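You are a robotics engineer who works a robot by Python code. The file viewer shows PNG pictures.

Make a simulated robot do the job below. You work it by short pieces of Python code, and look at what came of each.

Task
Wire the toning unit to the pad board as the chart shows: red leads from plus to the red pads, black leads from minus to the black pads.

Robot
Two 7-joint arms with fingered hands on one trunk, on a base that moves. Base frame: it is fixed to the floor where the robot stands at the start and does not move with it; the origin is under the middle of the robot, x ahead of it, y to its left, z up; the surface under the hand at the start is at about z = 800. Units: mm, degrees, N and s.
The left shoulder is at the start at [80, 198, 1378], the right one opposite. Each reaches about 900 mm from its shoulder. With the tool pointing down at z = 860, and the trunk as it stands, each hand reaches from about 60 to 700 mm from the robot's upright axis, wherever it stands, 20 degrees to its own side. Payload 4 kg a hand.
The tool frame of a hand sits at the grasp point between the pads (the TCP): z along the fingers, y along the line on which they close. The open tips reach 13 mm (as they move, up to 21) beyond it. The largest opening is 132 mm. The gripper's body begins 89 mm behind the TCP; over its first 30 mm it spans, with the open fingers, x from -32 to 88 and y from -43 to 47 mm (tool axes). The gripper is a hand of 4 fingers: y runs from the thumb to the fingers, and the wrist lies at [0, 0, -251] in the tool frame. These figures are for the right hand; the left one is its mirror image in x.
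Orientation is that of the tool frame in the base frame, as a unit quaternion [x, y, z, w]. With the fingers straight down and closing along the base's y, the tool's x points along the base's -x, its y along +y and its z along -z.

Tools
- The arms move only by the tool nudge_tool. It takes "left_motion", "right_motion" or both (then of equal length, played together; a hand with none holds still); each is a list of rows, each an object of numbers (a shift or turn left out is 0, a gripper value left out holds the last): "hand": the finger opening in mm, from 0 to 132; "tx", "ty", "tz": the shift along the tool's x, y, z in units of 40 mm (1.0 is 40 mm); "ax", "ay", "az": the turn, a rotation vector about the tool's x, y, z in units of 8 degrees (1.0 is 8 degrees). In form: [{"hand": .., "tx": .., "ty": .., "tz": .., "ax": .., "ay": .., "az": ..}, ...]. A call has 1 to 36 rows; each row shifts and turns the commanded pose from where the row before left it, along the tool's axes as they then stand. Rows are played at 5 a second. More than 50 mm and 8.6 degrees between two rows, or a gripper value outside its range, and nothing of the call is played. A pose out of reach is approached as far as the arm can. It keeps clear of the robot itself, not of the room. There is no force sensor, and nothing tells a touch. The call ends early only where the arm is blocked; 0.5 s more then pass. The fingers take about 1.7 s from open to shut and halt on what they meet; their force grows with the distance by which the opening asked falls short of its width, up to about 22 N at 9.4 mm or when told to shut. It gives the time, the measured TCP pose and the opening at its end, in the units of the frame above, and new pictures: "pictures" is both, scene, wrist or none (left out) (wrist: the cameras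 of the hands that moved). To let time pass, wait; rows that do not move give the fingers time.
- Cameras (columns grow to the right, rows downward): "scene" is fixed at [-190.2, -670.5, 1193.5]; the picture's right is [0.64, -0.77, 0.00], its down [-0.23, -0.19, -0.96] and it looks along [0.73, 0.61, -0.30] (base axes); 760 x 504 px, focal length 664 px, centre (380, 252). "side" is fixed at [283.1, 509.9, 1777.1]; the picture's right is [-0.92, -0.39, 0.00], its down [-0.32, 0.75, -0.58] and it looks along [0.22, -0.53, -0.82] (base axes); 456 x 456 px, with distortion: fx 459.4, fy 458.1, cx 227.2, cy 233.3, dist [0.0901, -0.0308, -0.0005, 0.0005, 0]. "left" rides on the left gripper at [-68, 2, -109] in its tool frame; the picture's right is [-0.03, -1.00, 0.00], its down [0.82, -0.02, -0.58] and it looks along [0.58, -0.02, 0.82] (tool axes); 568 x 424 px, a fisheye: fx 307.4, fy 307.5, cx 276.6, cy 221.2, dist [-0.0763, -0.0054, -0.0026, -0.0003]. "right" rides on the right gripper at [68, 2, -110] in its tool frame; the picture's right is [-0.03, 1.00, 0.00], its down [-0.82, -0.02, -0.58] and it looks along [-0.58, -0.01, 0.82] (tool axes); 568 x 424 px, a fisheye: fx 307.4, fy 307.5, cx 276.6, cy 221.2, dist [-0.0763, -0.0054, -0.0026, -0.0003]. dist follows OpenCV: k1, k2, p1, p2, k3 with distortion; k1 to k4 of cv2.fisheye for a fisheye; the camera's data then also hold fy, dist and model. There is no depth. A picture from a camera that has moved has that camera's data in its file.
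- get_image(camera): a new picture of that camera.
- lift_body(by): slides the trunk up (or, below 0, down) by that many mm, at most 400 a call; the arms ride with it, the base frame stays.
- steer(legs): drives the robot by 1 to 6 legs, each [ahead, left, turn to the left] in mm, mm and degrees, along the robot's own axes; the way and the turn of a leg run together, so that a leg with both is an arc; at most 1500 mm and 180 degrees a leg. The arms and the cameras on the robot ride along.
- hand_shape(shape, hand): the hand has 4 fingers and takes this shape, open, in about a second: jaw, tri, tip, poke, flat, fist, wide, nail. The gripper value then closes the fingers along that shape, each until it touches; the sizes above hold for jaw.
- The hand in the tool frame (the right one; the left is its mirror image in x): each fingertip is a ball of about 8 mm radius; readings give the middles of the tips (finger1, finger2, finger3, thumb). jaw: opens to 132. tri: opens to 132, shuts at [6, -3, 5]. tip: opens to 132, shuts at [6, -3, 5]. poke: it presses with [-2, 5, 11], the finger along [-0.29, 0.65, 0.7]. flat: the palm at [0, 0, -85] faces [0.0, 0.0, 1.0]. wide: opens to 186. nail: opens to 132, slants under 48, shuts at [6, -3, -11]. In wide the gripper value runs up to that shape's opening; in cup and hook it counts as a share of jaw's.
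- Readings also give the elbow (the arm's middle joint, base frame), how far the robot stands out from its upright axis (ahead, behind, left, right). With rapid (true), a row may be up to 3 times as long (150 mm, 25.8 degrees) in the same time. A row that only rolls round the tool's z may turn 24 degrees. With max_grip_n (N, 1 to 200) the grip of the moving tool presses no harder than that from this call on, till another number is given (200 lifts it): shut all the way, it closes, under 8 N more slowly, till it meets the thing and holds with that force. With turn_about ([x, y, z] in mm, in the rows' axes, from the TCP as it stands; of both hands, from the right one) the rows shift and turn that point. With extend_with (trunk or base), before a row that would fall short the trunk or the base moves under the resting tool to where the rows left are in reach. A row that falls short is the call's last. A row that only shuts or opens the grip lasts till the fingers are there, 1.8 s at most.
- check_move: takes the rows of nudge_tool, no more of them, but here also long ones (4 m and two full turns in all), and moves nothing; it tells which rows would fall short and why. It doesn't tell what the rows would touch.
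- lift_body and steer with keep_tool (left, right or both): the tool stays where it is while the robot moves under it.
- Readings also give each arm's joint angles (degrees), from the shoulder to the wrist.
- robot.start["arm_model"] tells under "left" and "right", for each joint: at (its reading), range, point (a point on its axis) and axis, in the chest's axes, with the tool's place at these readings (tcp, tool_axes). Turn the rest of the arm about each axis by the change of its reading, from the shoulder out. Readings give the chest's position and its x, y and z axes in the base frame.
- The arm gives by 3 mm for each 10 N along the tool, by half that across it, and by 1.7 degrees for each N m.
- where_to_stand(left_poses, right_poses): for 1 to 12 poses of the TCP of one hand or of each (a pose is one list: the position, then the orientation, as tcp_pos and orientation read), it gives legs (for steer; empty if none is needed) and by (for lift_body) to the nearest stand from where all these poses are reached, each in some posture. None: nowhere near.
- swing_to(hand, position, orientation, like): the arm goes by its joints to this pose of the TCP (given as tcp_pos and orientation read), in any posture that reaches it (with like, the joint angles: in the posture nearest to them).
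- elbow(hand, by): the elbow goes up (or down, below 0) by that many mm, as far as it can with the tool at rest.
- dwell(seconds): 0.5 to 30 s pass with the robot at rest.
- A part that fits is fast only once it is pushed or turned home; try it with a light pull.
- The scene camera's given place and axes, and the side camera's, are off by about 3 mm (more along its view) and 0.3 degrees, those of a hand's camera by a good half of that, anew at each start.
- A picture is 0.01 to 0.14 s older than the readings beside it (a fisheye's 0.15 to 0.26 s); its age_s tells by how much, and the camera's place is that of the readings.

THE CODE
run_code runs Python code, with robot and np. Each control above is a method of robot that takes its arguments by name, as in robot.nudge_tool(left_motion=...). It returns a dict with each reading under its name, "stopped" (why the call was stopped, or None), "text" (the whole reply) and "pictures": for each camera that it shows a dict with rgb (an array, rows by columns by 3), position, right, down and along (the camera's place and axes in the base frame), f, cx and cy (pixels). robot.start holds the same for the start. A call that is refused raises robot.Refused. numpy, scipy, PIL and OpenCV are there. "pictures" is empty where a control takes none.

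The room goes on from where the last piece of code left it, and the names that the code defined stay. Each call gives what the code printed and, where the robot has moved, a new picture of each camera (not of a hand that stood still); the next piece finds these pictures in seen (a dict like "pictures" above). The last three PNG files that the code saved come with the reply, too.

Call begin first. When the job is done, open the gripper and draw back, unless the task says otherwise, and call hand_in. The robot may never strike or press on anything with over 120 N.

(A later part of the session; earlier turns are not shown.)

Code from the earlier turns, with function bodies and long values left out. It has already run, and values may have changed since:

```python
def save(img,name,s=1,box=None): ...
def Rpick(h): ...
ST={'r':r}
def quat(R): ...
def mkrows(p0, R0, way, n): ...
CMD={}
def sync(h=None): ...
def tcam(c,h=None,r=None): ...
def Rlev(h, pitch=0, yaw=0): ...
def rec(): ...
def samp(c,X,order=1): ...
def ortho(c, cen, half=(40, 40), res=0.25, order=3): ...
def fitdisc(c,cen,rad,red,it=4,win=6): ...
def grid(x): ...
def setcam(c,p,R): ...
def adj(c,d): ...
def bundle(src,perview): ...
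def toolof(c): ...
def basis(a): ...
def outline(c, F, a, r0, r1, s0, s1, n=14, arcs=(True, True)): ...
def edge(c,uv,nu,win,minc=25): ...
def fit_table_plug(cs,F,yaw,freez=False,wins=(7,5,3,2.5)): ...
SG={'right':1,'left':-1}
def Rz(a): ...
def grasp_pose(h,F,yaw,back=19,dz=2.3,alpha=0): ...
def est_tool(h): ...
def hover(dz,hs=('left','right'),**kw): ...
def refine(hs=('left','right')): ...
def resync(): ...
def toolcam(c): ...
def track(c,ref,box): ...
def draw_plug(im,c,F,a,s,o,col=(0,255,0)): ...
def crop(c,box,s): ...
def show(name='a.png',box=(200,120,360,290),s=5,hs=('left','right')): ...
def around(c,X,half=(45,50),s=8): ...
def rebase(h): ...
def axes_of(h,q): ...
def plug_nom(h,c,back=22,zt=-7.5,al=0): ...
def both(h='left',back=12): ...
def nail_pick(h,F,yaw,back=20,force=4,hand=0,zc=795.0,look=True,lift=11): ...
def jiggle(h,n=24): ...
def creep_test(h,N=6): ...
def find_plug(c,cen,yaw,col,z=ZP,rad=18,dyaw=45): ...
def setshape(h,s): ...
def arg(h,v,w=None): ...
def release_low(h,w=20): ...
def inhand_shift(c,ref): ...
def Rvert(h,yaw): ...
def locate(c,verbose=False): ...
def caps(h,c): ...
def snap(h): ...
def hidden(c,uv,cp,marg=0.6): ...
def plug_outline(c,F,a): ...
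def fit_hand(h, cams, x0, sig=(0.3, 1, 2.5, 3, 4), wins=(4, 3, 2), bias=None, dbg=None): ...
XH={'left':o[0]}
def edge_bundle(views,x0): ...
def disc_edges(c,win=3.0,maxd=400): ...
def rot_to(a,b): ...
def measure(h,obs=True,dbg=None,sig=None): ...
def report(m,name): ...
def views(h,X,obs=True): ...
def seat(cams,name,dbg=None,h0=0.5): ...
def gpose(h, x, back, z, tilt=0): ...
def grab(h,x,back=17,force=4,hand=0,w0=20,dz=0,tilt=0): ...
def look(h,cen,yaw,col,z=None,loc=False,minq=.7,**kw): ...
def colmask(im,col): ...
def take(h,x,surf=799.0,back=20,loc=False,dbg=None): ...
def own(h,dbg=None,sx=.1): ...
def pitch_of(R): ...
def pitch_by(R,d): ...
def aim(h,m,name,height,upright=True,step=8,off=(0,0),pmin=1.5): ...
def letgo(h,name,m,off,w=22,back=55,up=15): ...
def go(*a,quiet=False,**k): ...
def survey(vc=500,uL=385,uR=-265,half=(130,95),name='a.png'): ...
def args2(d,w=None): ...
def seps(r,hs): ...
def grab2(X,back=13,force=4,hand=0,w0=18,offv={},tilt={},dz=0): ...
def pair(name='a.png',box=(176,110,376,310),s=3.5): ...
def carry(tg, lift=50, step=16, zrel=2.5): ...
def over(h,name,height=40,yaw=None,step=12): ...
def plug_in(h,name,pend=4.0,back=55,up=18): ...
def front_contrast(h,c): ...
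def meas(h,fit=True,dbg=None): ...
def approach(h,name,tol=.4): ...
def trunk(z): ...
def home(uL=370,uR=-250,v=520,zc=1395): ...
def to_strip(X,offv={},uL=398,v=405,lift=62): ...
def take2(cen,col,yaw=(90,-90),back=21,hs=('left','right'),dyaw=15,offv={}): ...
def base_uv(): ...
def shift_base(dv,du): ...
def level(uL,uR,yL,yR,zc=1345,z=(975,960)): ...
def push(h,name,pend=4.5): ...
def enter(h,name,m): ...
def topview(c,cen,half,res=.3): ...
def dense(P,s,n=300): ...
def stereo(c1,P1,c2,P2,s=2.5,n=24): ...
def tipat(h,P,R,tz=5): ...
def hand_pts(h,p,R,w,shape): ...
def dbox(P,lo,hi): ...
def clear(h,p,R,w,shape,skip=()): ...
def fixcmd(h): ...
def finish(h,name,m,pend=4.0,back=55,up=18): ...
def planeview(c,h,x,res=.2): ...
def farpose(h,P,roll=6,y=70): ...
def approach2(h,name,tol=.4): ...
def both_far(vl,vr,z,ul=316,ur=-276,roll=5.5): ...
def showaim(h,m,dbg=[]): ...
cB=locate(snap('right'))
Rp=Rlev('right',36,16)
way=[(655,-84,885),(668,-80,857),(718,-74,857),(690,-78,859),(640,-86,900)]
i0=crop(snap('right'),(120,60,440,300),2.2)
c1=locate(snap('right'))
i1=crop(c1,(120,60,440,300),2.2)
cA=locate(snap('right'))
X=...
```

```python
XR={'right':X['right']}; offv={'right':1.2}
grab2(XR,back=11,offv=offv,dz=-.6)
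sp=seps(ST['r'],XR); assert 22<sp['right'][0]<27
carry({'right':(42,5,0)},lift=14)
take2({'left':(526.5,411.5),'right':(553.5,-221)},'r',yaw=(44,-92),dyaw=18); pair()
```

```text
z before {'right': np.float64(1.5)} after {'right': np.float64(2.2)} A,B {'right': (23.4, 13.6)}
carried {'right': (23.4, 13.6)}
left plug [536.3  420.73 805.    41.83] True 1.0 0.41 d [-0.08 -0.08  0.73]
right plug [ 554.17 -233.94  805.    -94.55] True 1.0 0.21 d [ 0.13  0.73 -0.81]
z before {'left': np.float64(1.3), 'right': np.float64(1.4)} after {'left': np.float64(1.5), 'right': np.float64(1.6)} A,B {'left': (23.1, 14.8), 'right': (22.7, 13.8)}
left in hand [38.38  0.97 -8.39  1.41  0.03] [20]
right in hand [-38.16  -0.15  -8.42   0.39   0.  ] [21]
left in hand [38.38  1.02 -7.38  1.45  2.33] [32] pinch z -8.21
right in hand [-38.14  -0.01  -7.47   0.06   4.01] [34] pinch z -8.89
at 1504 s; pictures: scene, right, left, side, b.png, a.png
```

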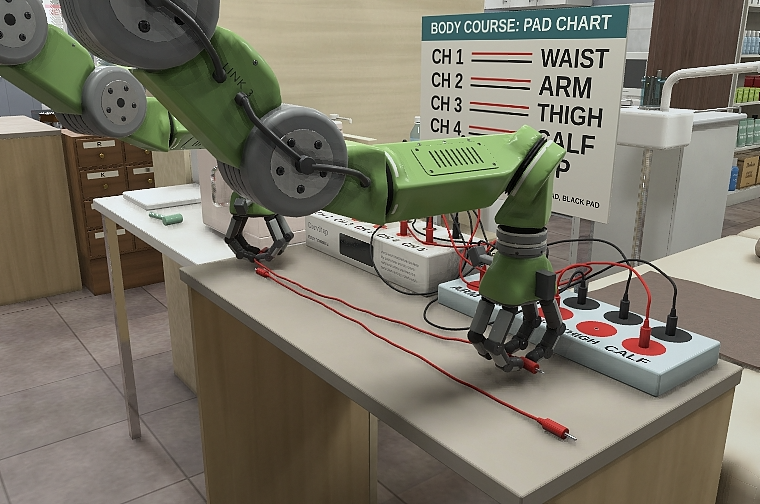

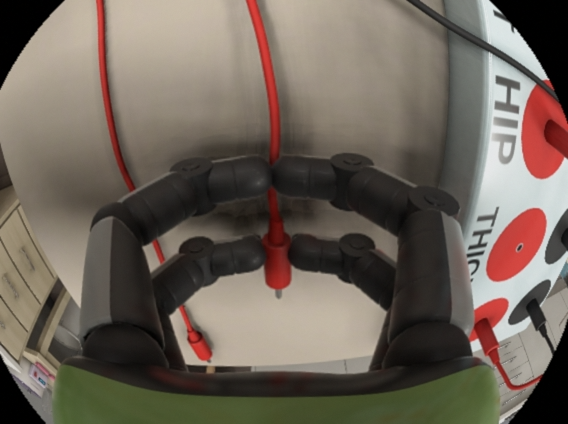

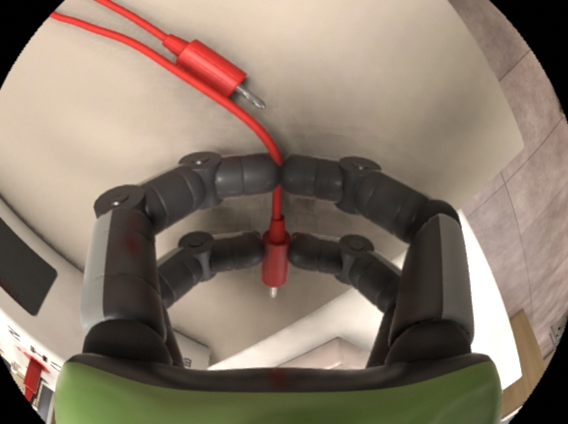

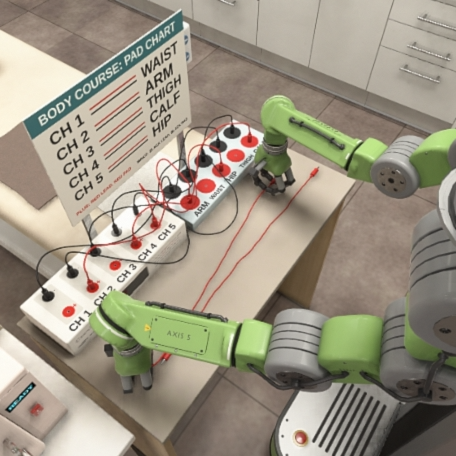

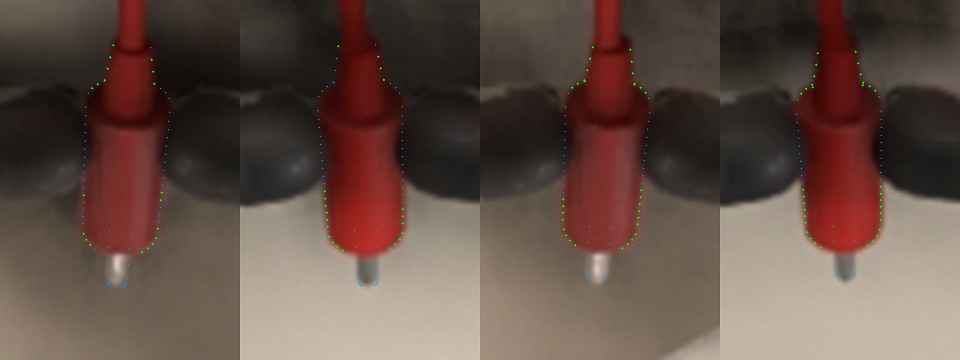

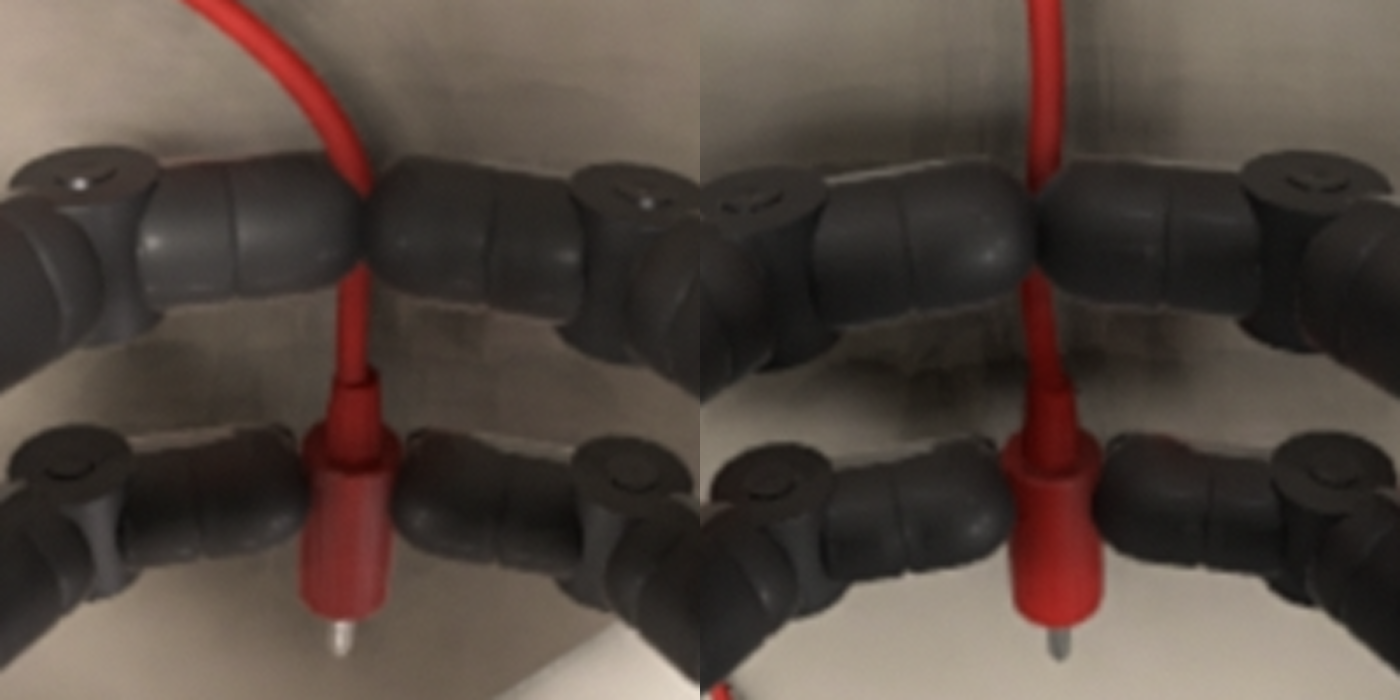

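```python
r=go(L=((510,392,850),Rpick('left')),R=((530,-196,845),Rpick('right')),step=8,astep=4,quiet=True); print(seps(r,SG))
level(288,-175,14,14)
shift_base(-32,112)
dbg=[]; own('left',dbg); own('right',dbg)
Rl=Rlev('left',4,11); Rr=Rlev('right',5,10)
pL,_=over('left','1r',33,11)
go(L=[((660,400,975),Rl),(pL,Rl)],R=[((630,-70,965),Rr),((665,-75,965),Rr)],step=9,astep=3,hold=2)
own('left',dbg); save(np.hstack(dbg),'b.png',.6)
c=locate(snap('left')); save(c['rgb'],'a.png',2); print(c['nedge'],clear('left',*CMD['left'],3,'nail'),front_contrast('left',c))
```

```text
{'right': (24.1, 13.8), 'left': (23.1, 13.2)}
left at [629.8 287.2 974.7] err [-0.2 -0.8 -0.3] [-0.  -0.3  0.3] w 1.9 q [20, -36, 60, 61, 93, -39, 13] zc 1345.0
right at [ 628.  -176.6  960.4] err [-2.  -1.6  0.4] [ 0.3 -0.4  0. ] w 3.0 q [17, -20, 24, 87, 83, -37, 25] zc 1345.0
base [-11.35 162.09] -12.3
left in hand [38.36  0.77 -6.47  1.06  3.89] [32] pinch z -7.86
right in hand [-38.13   0.27  -6.17   0.69   4.62] [28] pinch z -7.79
left at [706.5 396.8 957.8] err [1.1 0.2 1.1] [0.1 0.1 0.1] w 1.9 q [13, -6, 39, 50, 105, -27, -4] zc 1344.6
right at [665.3 -73.6 965.7] err [0.3 1.4 0.7] [ 0.2 -0.  -0.1] w 3.0 q [13, -7, 20, 77, 84, -27, 19] zc 1344.6
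left in hand [38.35  0.73 -6.43  1.01  3.97] [32] pinch z -7.85
224 {} (np.float32(89.305176), np.float32(47.891666))
at 1525 s; pictures: scene, right, left, side, b.png, a.png
```

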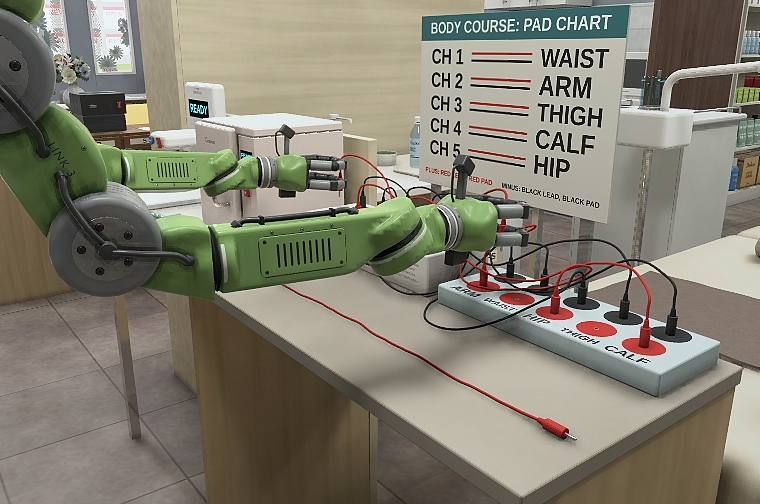

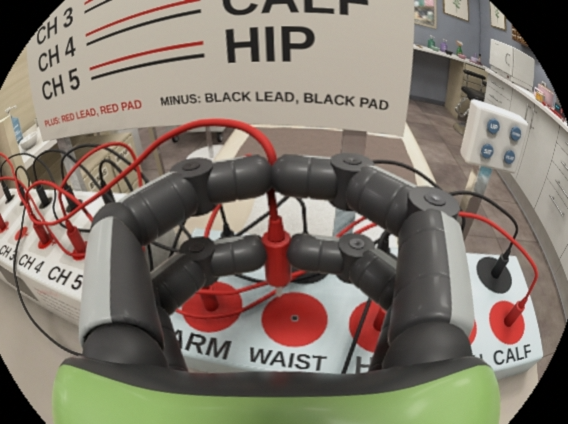

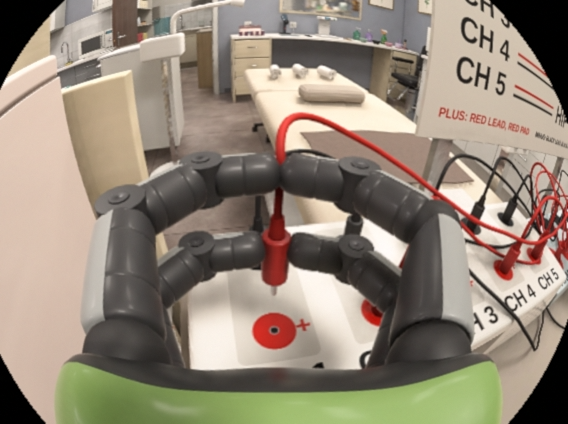

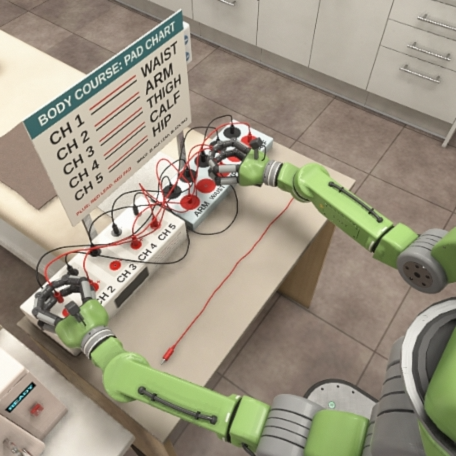

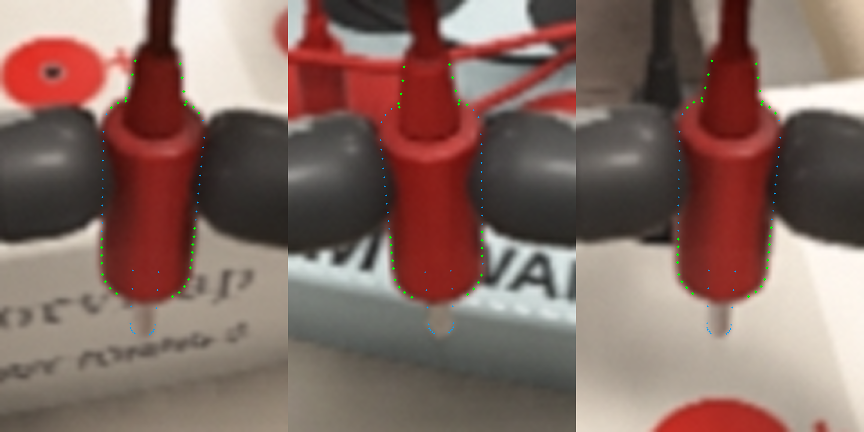

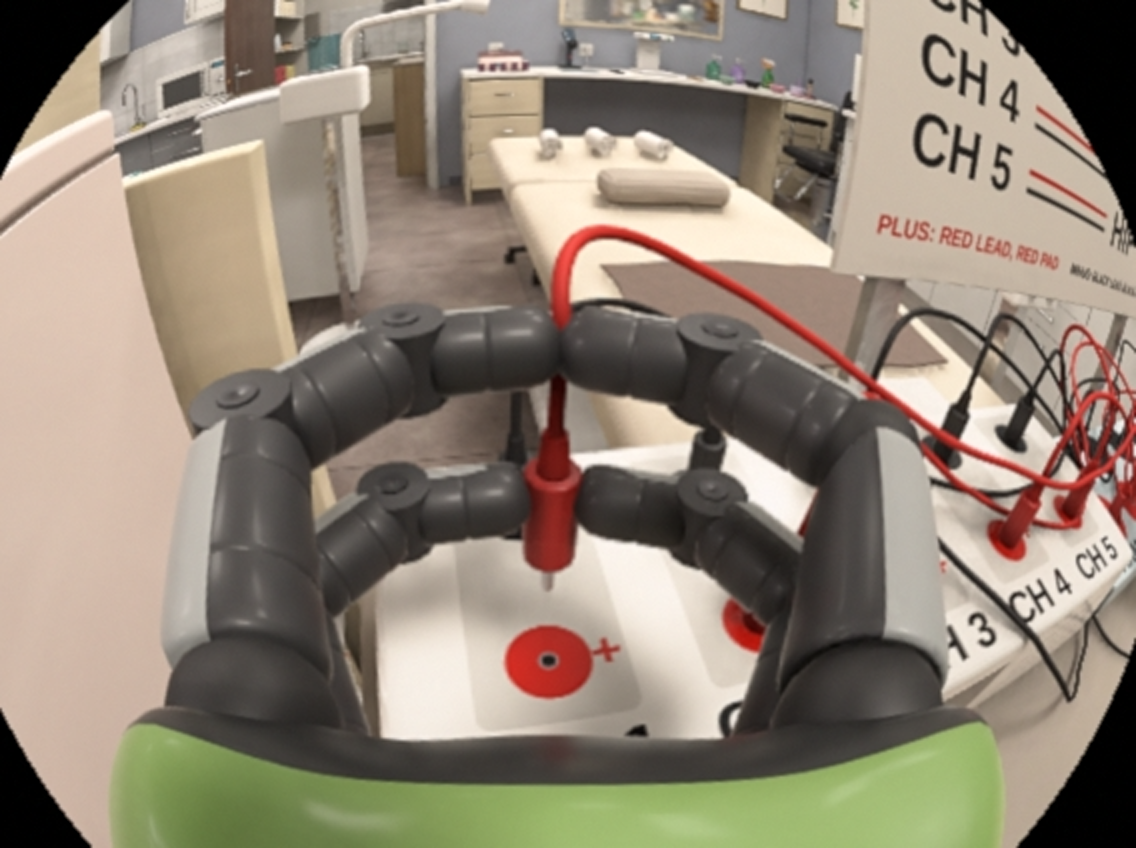

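```python
m=approach('left','1r'); save(finish('left','1r',m),'a.png')
go(L=((605,400,975),Rlev('left',20,18)),step=12,astep=3,quiet=True)
dbg=[]
p1,R1=over('right','WAISTr',44)
go(R=[(p1-[12,0,-6],R1),(p1,R1)],step=8,hold=1,quiet=True); own('right',dbg)
go(R=over('right','WAISTr',35),step=8,hold=1,quiet=True); own('right',dbg)
c=locate(snap('right')); save(c['rgb'],'c.png',2); print(c['nedge'],clear('right',*CMD['right'],3,'nail'),front_contrast('right',c)); save(np.hstack(dbg),'b.png',.6)
```

```text
tip-sock [ 4.52  0.04 32.56] tilt [-0.13  1.2 ] x [38.35  0.73 -6.43  1.01  3.88] [32] 224
tip-sock [ 0.19 -0.7  12.19] tilt [ 0.45 -0.11] x [38.35  0.77 -6.38  1.09  3.91] [32] 210
tip-sock [ 0.18 -0.36  2.7 ] tilt [-0.3  -0.03] x [38.35  0.77 -6.38  1.09  3.91] None 192
enter: rigid tip-sock [ 0.38 -0.21 -3.61] refit [ 1.34 -0.52 -3.7 ] [-0.   -0.07  0.85 -0.21  0.58]
push (depth,lag): [(6.0, 1.4), (7.3, 2.5), (8.5, 3.9), (9.5, 5.4), (11.9, 5.5), (14.3, 4.6), (14.3, 6.0)]
light pull: rose 0.7
seat 1r [ 0.21  1.24 -0.33 -0.04 -0.16] [56]
right in hand [-38.12   0.06  -6.85   0.47   2.51] [32] pinch z -7.73
right in hand [-38.12   0.14  -6.91   0.67   2.41] [33] pinch z -7.76
339 {} (np.float32(29.735355), np.float32(82.08925))
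at 1548 s; pictures: scene, right, left, side, a.png, c.png, b.png
```

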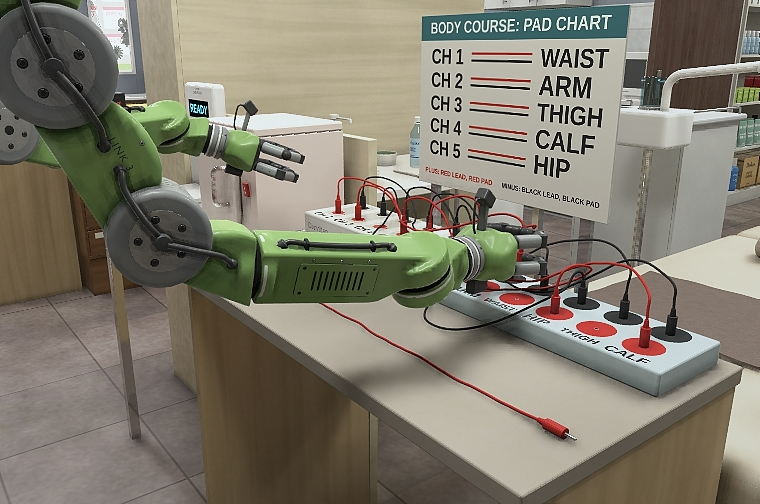

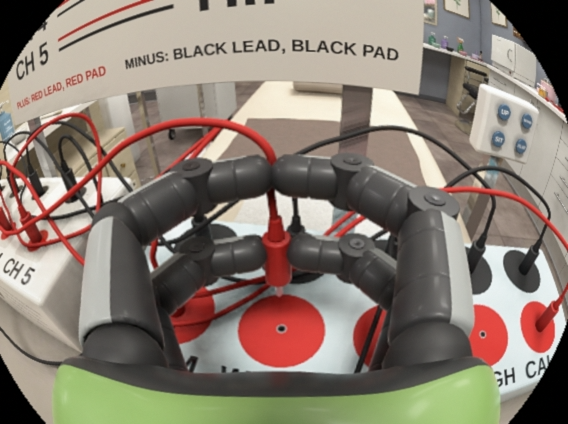

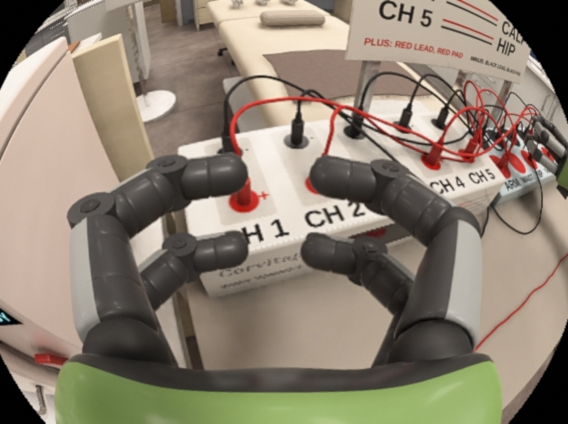

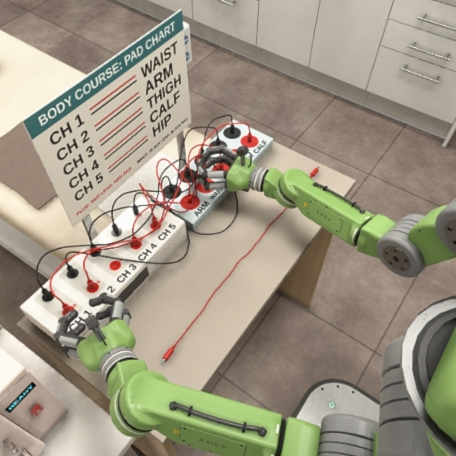

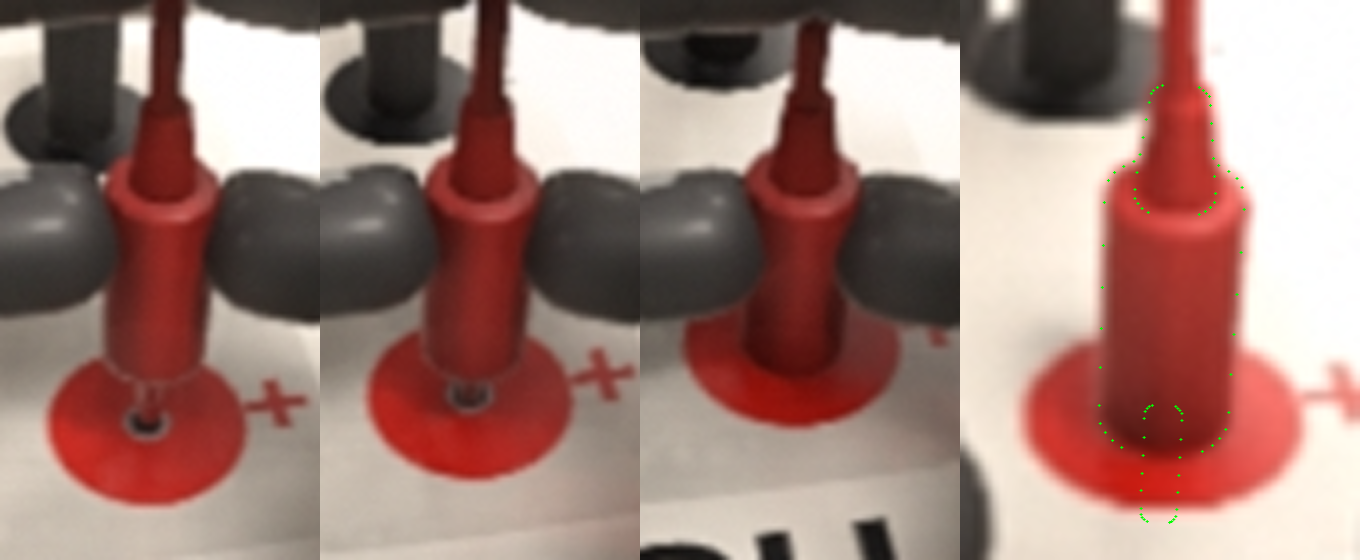

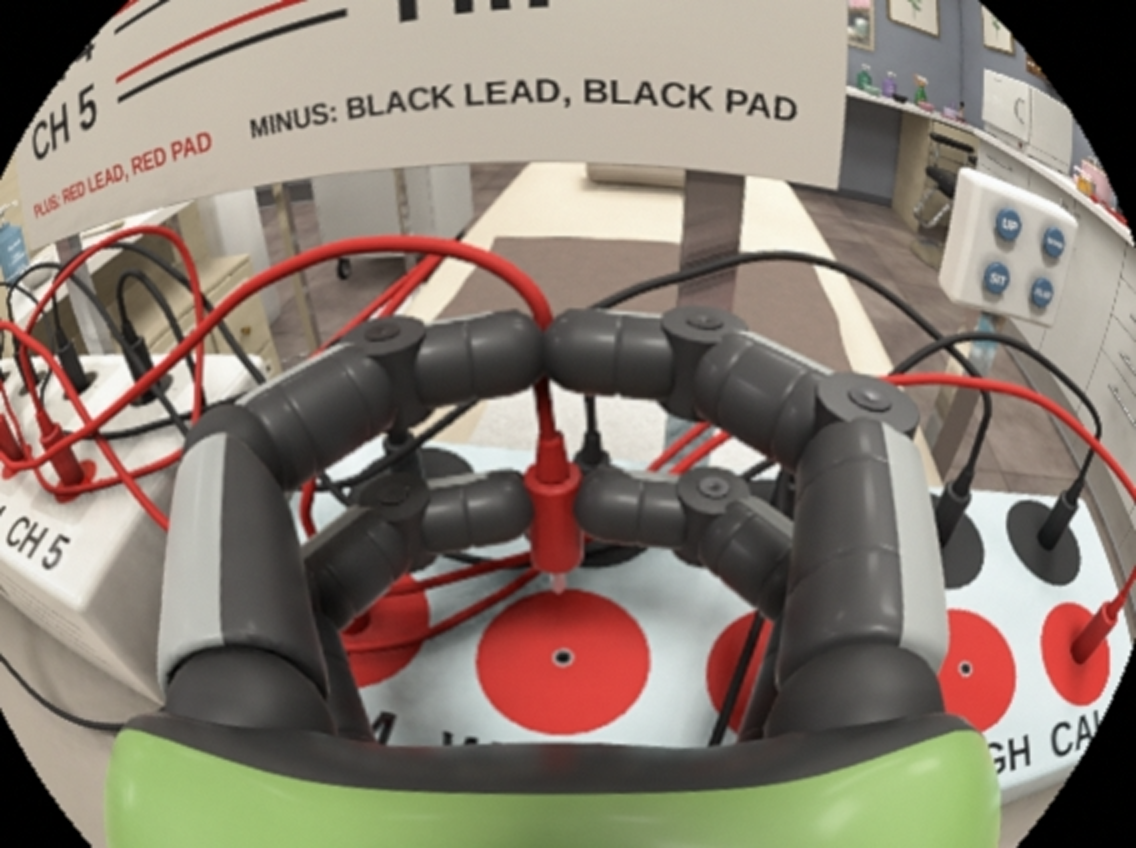

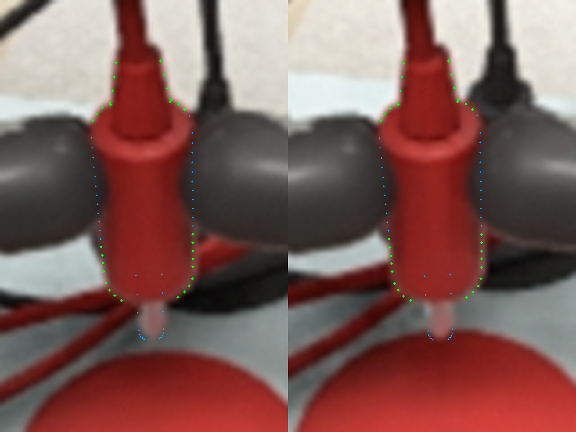

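```python
XH['right']=np.array([-38.12,0.27,-6.17,0.7,4.3])
m=approach2('right','WAISTr'); showaim('right',m); print(clear('right',*CMD['right'],3,'nail'))
```

```text
tip-sock [ 2.43  0.76 33.71] tilt [-0.67 -0.57] x [-38.12   0.27  -6.17   0.7    4.3 ] None 341
tip-sock [ 0.34 -0.02  1.93] tilt [-0.12  0.22] x [-38.12   0.27  -6.17   0.7    4.3 ] None 329
{'HIPr': 12.8, 'ARMr': 23.0}
at 1551 s; pictures: scene, right, side, b.png
```

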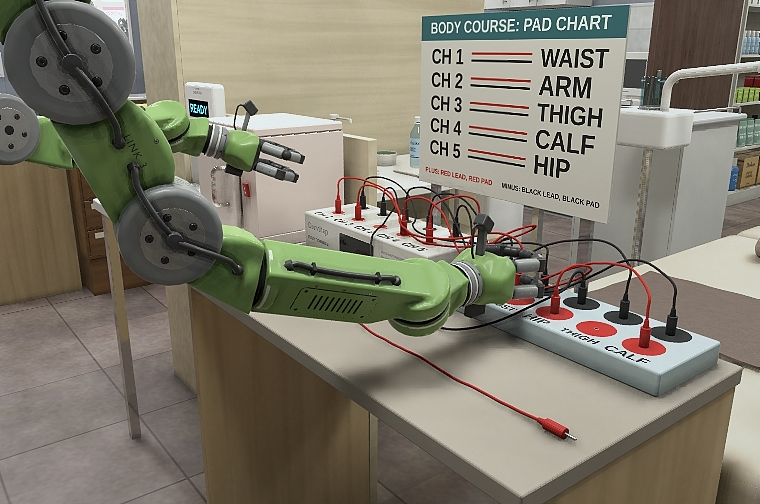

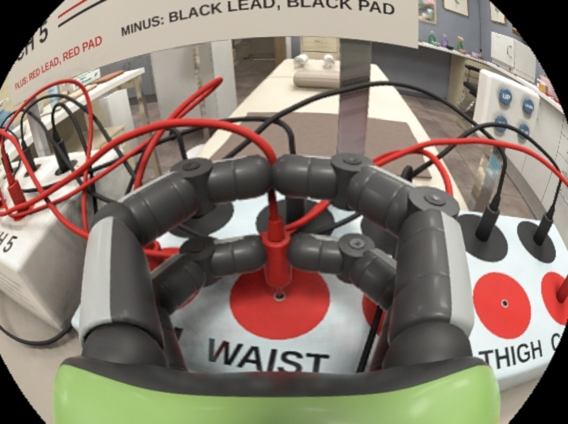

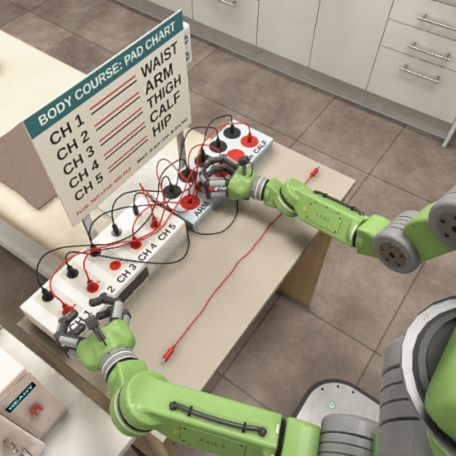

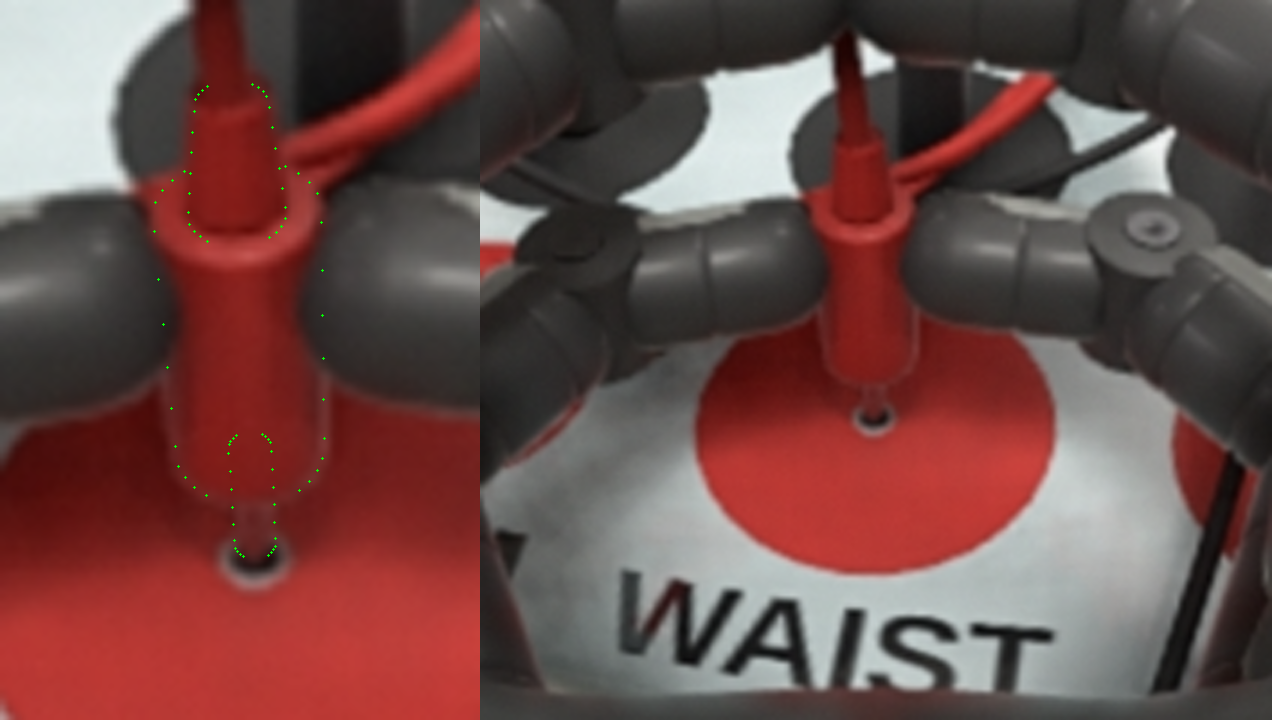

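```python
save(finish('right','WAISTr',m),'a.png')
go(R=[((610,-90,925),Rlev('right',12,14)),((595,-110,950),Rlev('right',30,28))],step=14,astep=4,quiet=True)
go(L=((595,305,985),Rlev('left',26,22)),wl=120,step=12,astep=4,hold=6,quiet=True); cA=locate(snap('left'))
go(L=((665,285,1015),Rlev('left',44,24)),step=12,astep=4,hold=2,quiet=True); cB=locate(snap('left'))
save(cA['rgb'],'b.png',2.5); save(cB['rgb'],'c.png',2.5)
```

```text
enter: rigid tip-sock [-0.09  0.69 -3.6 ] refit [ 0.54  0.86 -3.65] [ 0.   -0.15  0.8   0.36 -0.66]
push (depth,lag): [(6.1, 0.8), (7.1, 2.3), (7.9, 4.0), (9.3, 5.1), (9.9, 7.1), (11.0, 8.5), (14.2, 6.8), (14.3, 8.2)]
light pull: rose 0.72
seat WAISTr [ 0.11 -0.96 -0.26 -0.07  0.03] [52]
STOPPED: stopped in row 8 (left hand): the arm was blocked (arm near the robot's body); the commanded pose is now the measured one
t: 1572.0
left_tcp_pos: [660.6, 201.0, 982.8]
left_orientation: [0.236, 0.804, -0.155, 0.523]
left_width: 117.0
left_shape: nail
left_fingertips: [[-17.7, 67.6, 5.4], [18.3, 68.1, 4.3], [18.8, -67.9, 4.2], [-18.0, -68.1, 4.6]]
left_joint angles: [11.3, -39.8, 72.7, 63.4, 58.1, -50.3, 53.3]
left_elbow: [159.4, 331.4, 1087.2]
right_tcp_pos: [557.8, -235.3, 949.8]
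right_orientation: [0.858, 0.119, 0.495, -0.068]
right_width: 22.6
right_shape: nail
right_fingertips: [[17.6, 19.0, -11.5], [-18.1, 18.9, -10.7], [-18.5, -18.7, -11.3], [18.5, -19.2, -10.7]]
right_joint angles: [27.6, -6.7, 27.3, 85.5, 73.5, -84.0, 56.9]
right_elbow: [115.7, -102.9, 1027.6]
left joints allow a turn about the tool's z of: [240.0, 0.0]
trunk travel left (down, up): [-748.0, 92.0]
robot x, y, heading: [24.0, 160.8, -12.3]
stands out: [660.0, 275.0, 323.0, 432.0]
chest position: [26.3, 158.1, 1338.3]
chest axes: [[0.9764, -0.2158, -0.0017], [0.2158, 0.9764, 0.0001], [0.0016, -0.0005, 1.0]]
stopped in row 8 (left hand): the arm was blocked (arm near the robot's body); the commanded pose is now the measured one
Traceback (most recent call last):
  File "code154", line 3, in <module>
    go(L=((595,305,985),Rlev('left',26,22)),wl=120,step=12,astep=4,hold=6,quiet=True); cA=locate(snap('left'))
    ~~^^^^^^^^^^^^^^^^^^^^^^^^^^^^^^^^^^^^^^^^^^^^^^^^^^^^^^^^^^^^^^^^^^^^^^^^^^^^^^^
  File "code65", line 26, in go
    return _go(*a,quiet=quiet,**k)
  File "code15", line 44, in go
    print(r['text']); sync(); raise RuntimeError('stopped')
                              ^^^^^^^^^^^^^^^^^^^^^^^^^^^^^
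RuntimeError: stopped
at 1572 s; pictures: scene, right, left, side, a.png
```

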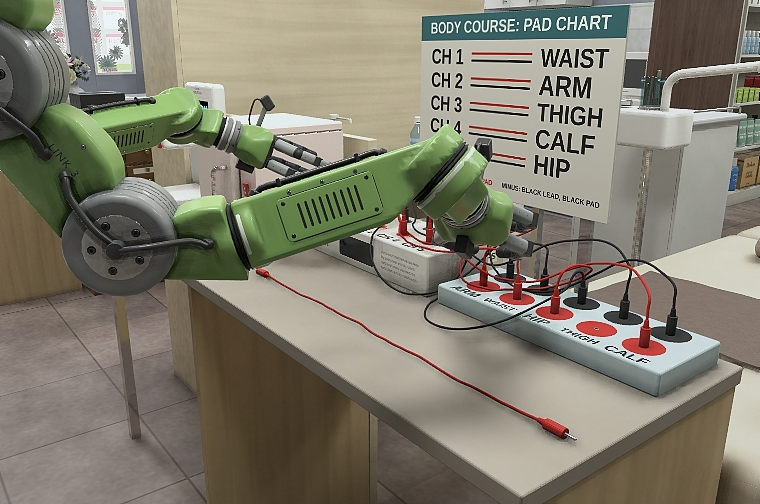

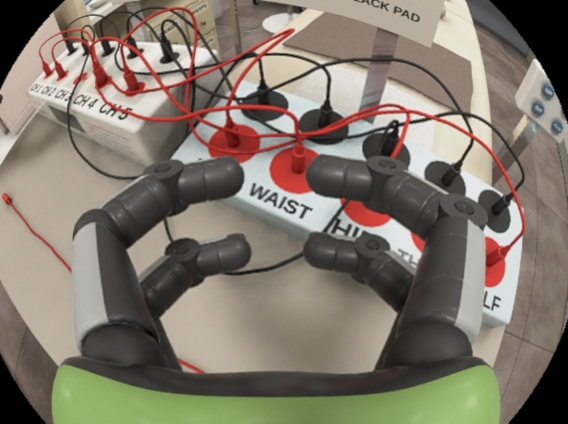

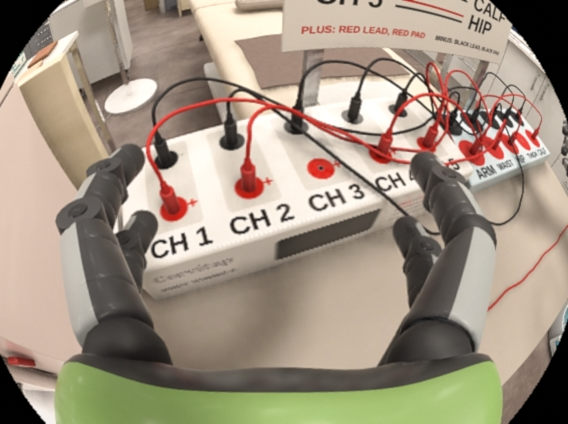

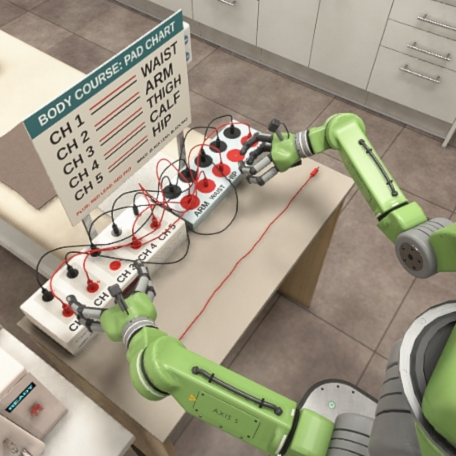

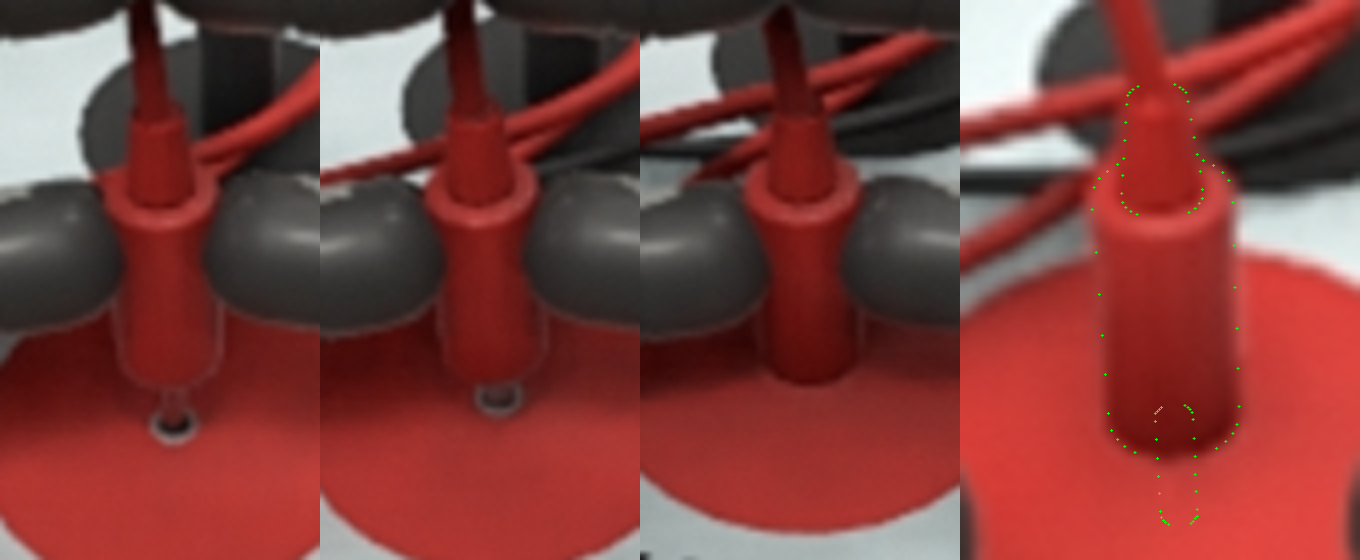

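```python
resync(); cA=locate(snap('left'))
go(L=((672,300,1020),Rlev('left',44,30)),step=10,astep=3,hold=2); cB=locate(snap('left'))
save(cA['rgb'],'b.png',2.5); save(cB['rgb'],'c.png',2.5)
```

```text
left at [ 672.7  300.2 1021.6] err [0.7 0.2 1.6] [ 0.1 -0.4  0. ] w 117.0 q [4, -10, 78, 37, 48, -78, 76] zc 1344.4
at 1575 s; pictures: scene, left, side, b.png, c.png
```

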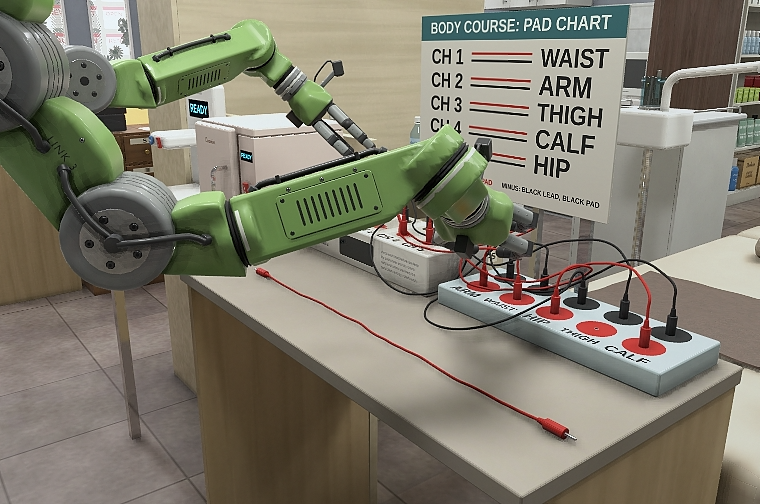

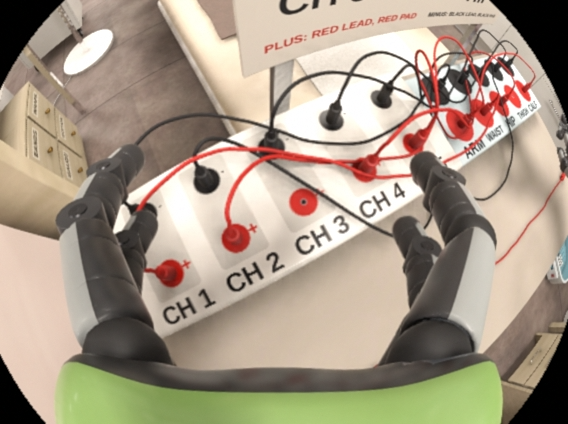

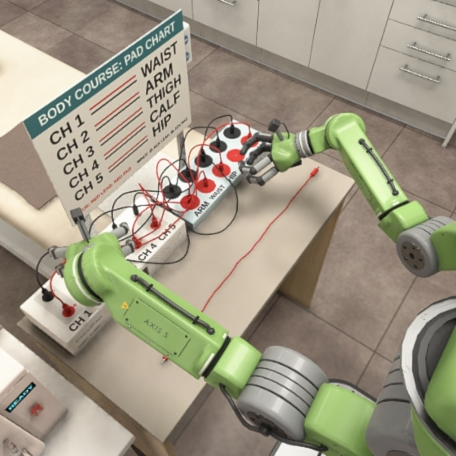

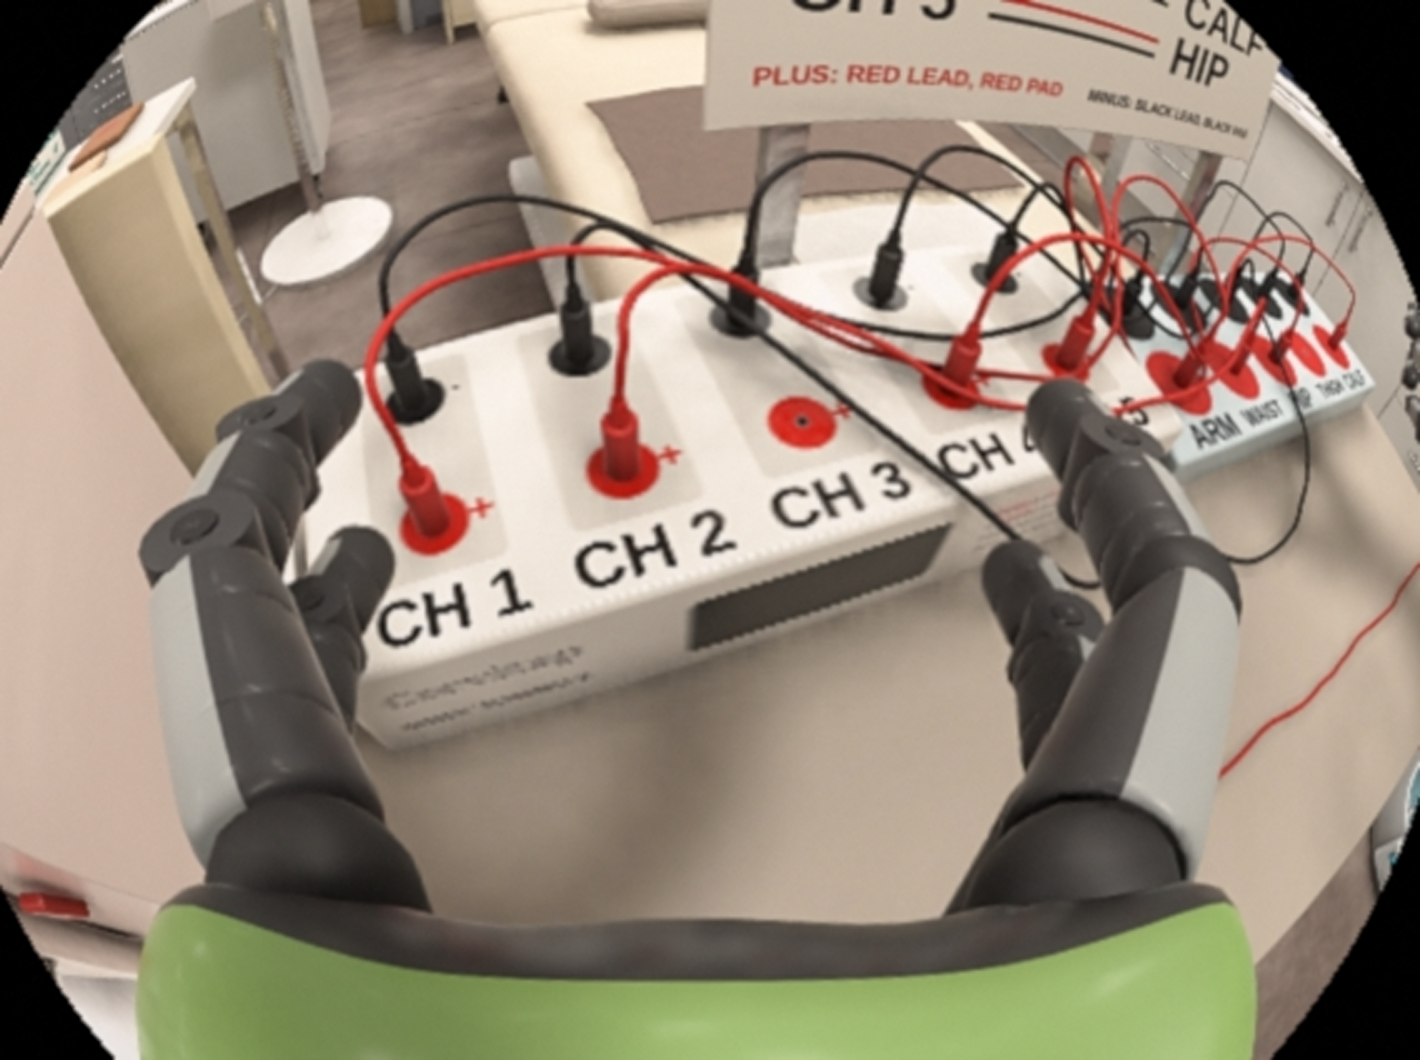

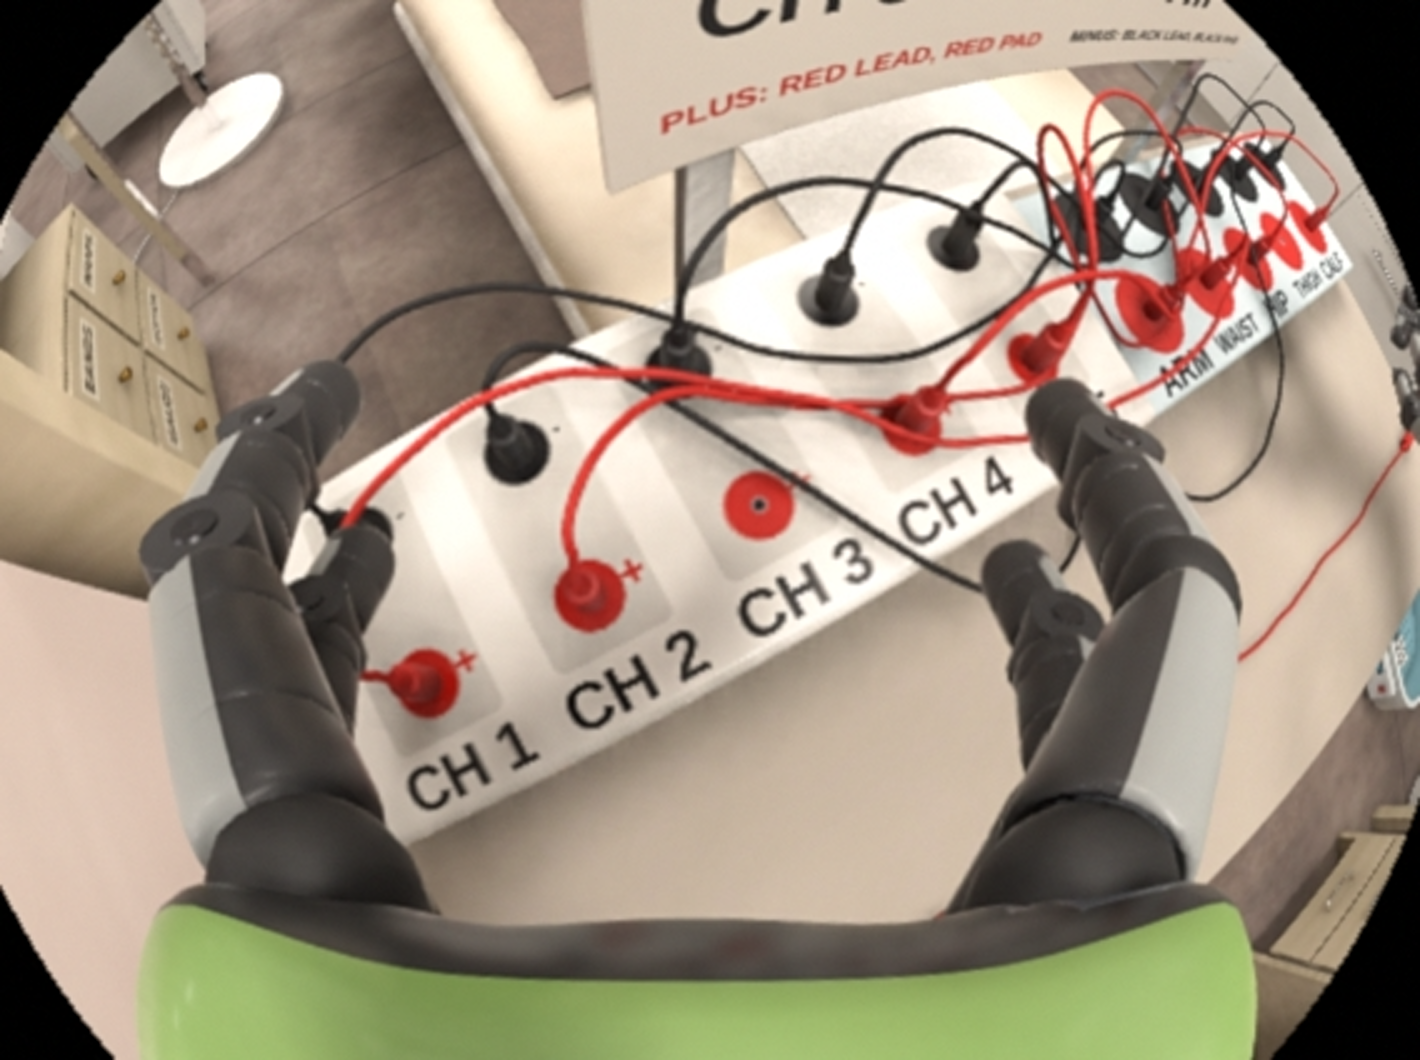

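```python
go(L=((615,370,995),Rlev('left',32,32)),R=((595,-100,955),Rlev('right',32,32)),step=14,astep=4)
shift_base(33,-113)
home(330,-305,490)
cs=survey(490,330,-300,(60,70))
```

```text
left at [615.4 369.2 994.8] err [ 0.4 -0.8 -0.2] [ 0.2 -0.2  0. ] w 117.0 q [19, -26, 77, 49, 68, -75, 52] zc 1344.4
right at [593.8 -99.4 955.2] err [-1.2  0.6  0.2] [-0.2  0.  -0.2] w 22.6 q [27, -6, 28, 84, 75, -88, 58] zc 1344.4
base [24.65 47.77] -12.8
at 1590 s; pictures: scene, right, left, side, a.png
```

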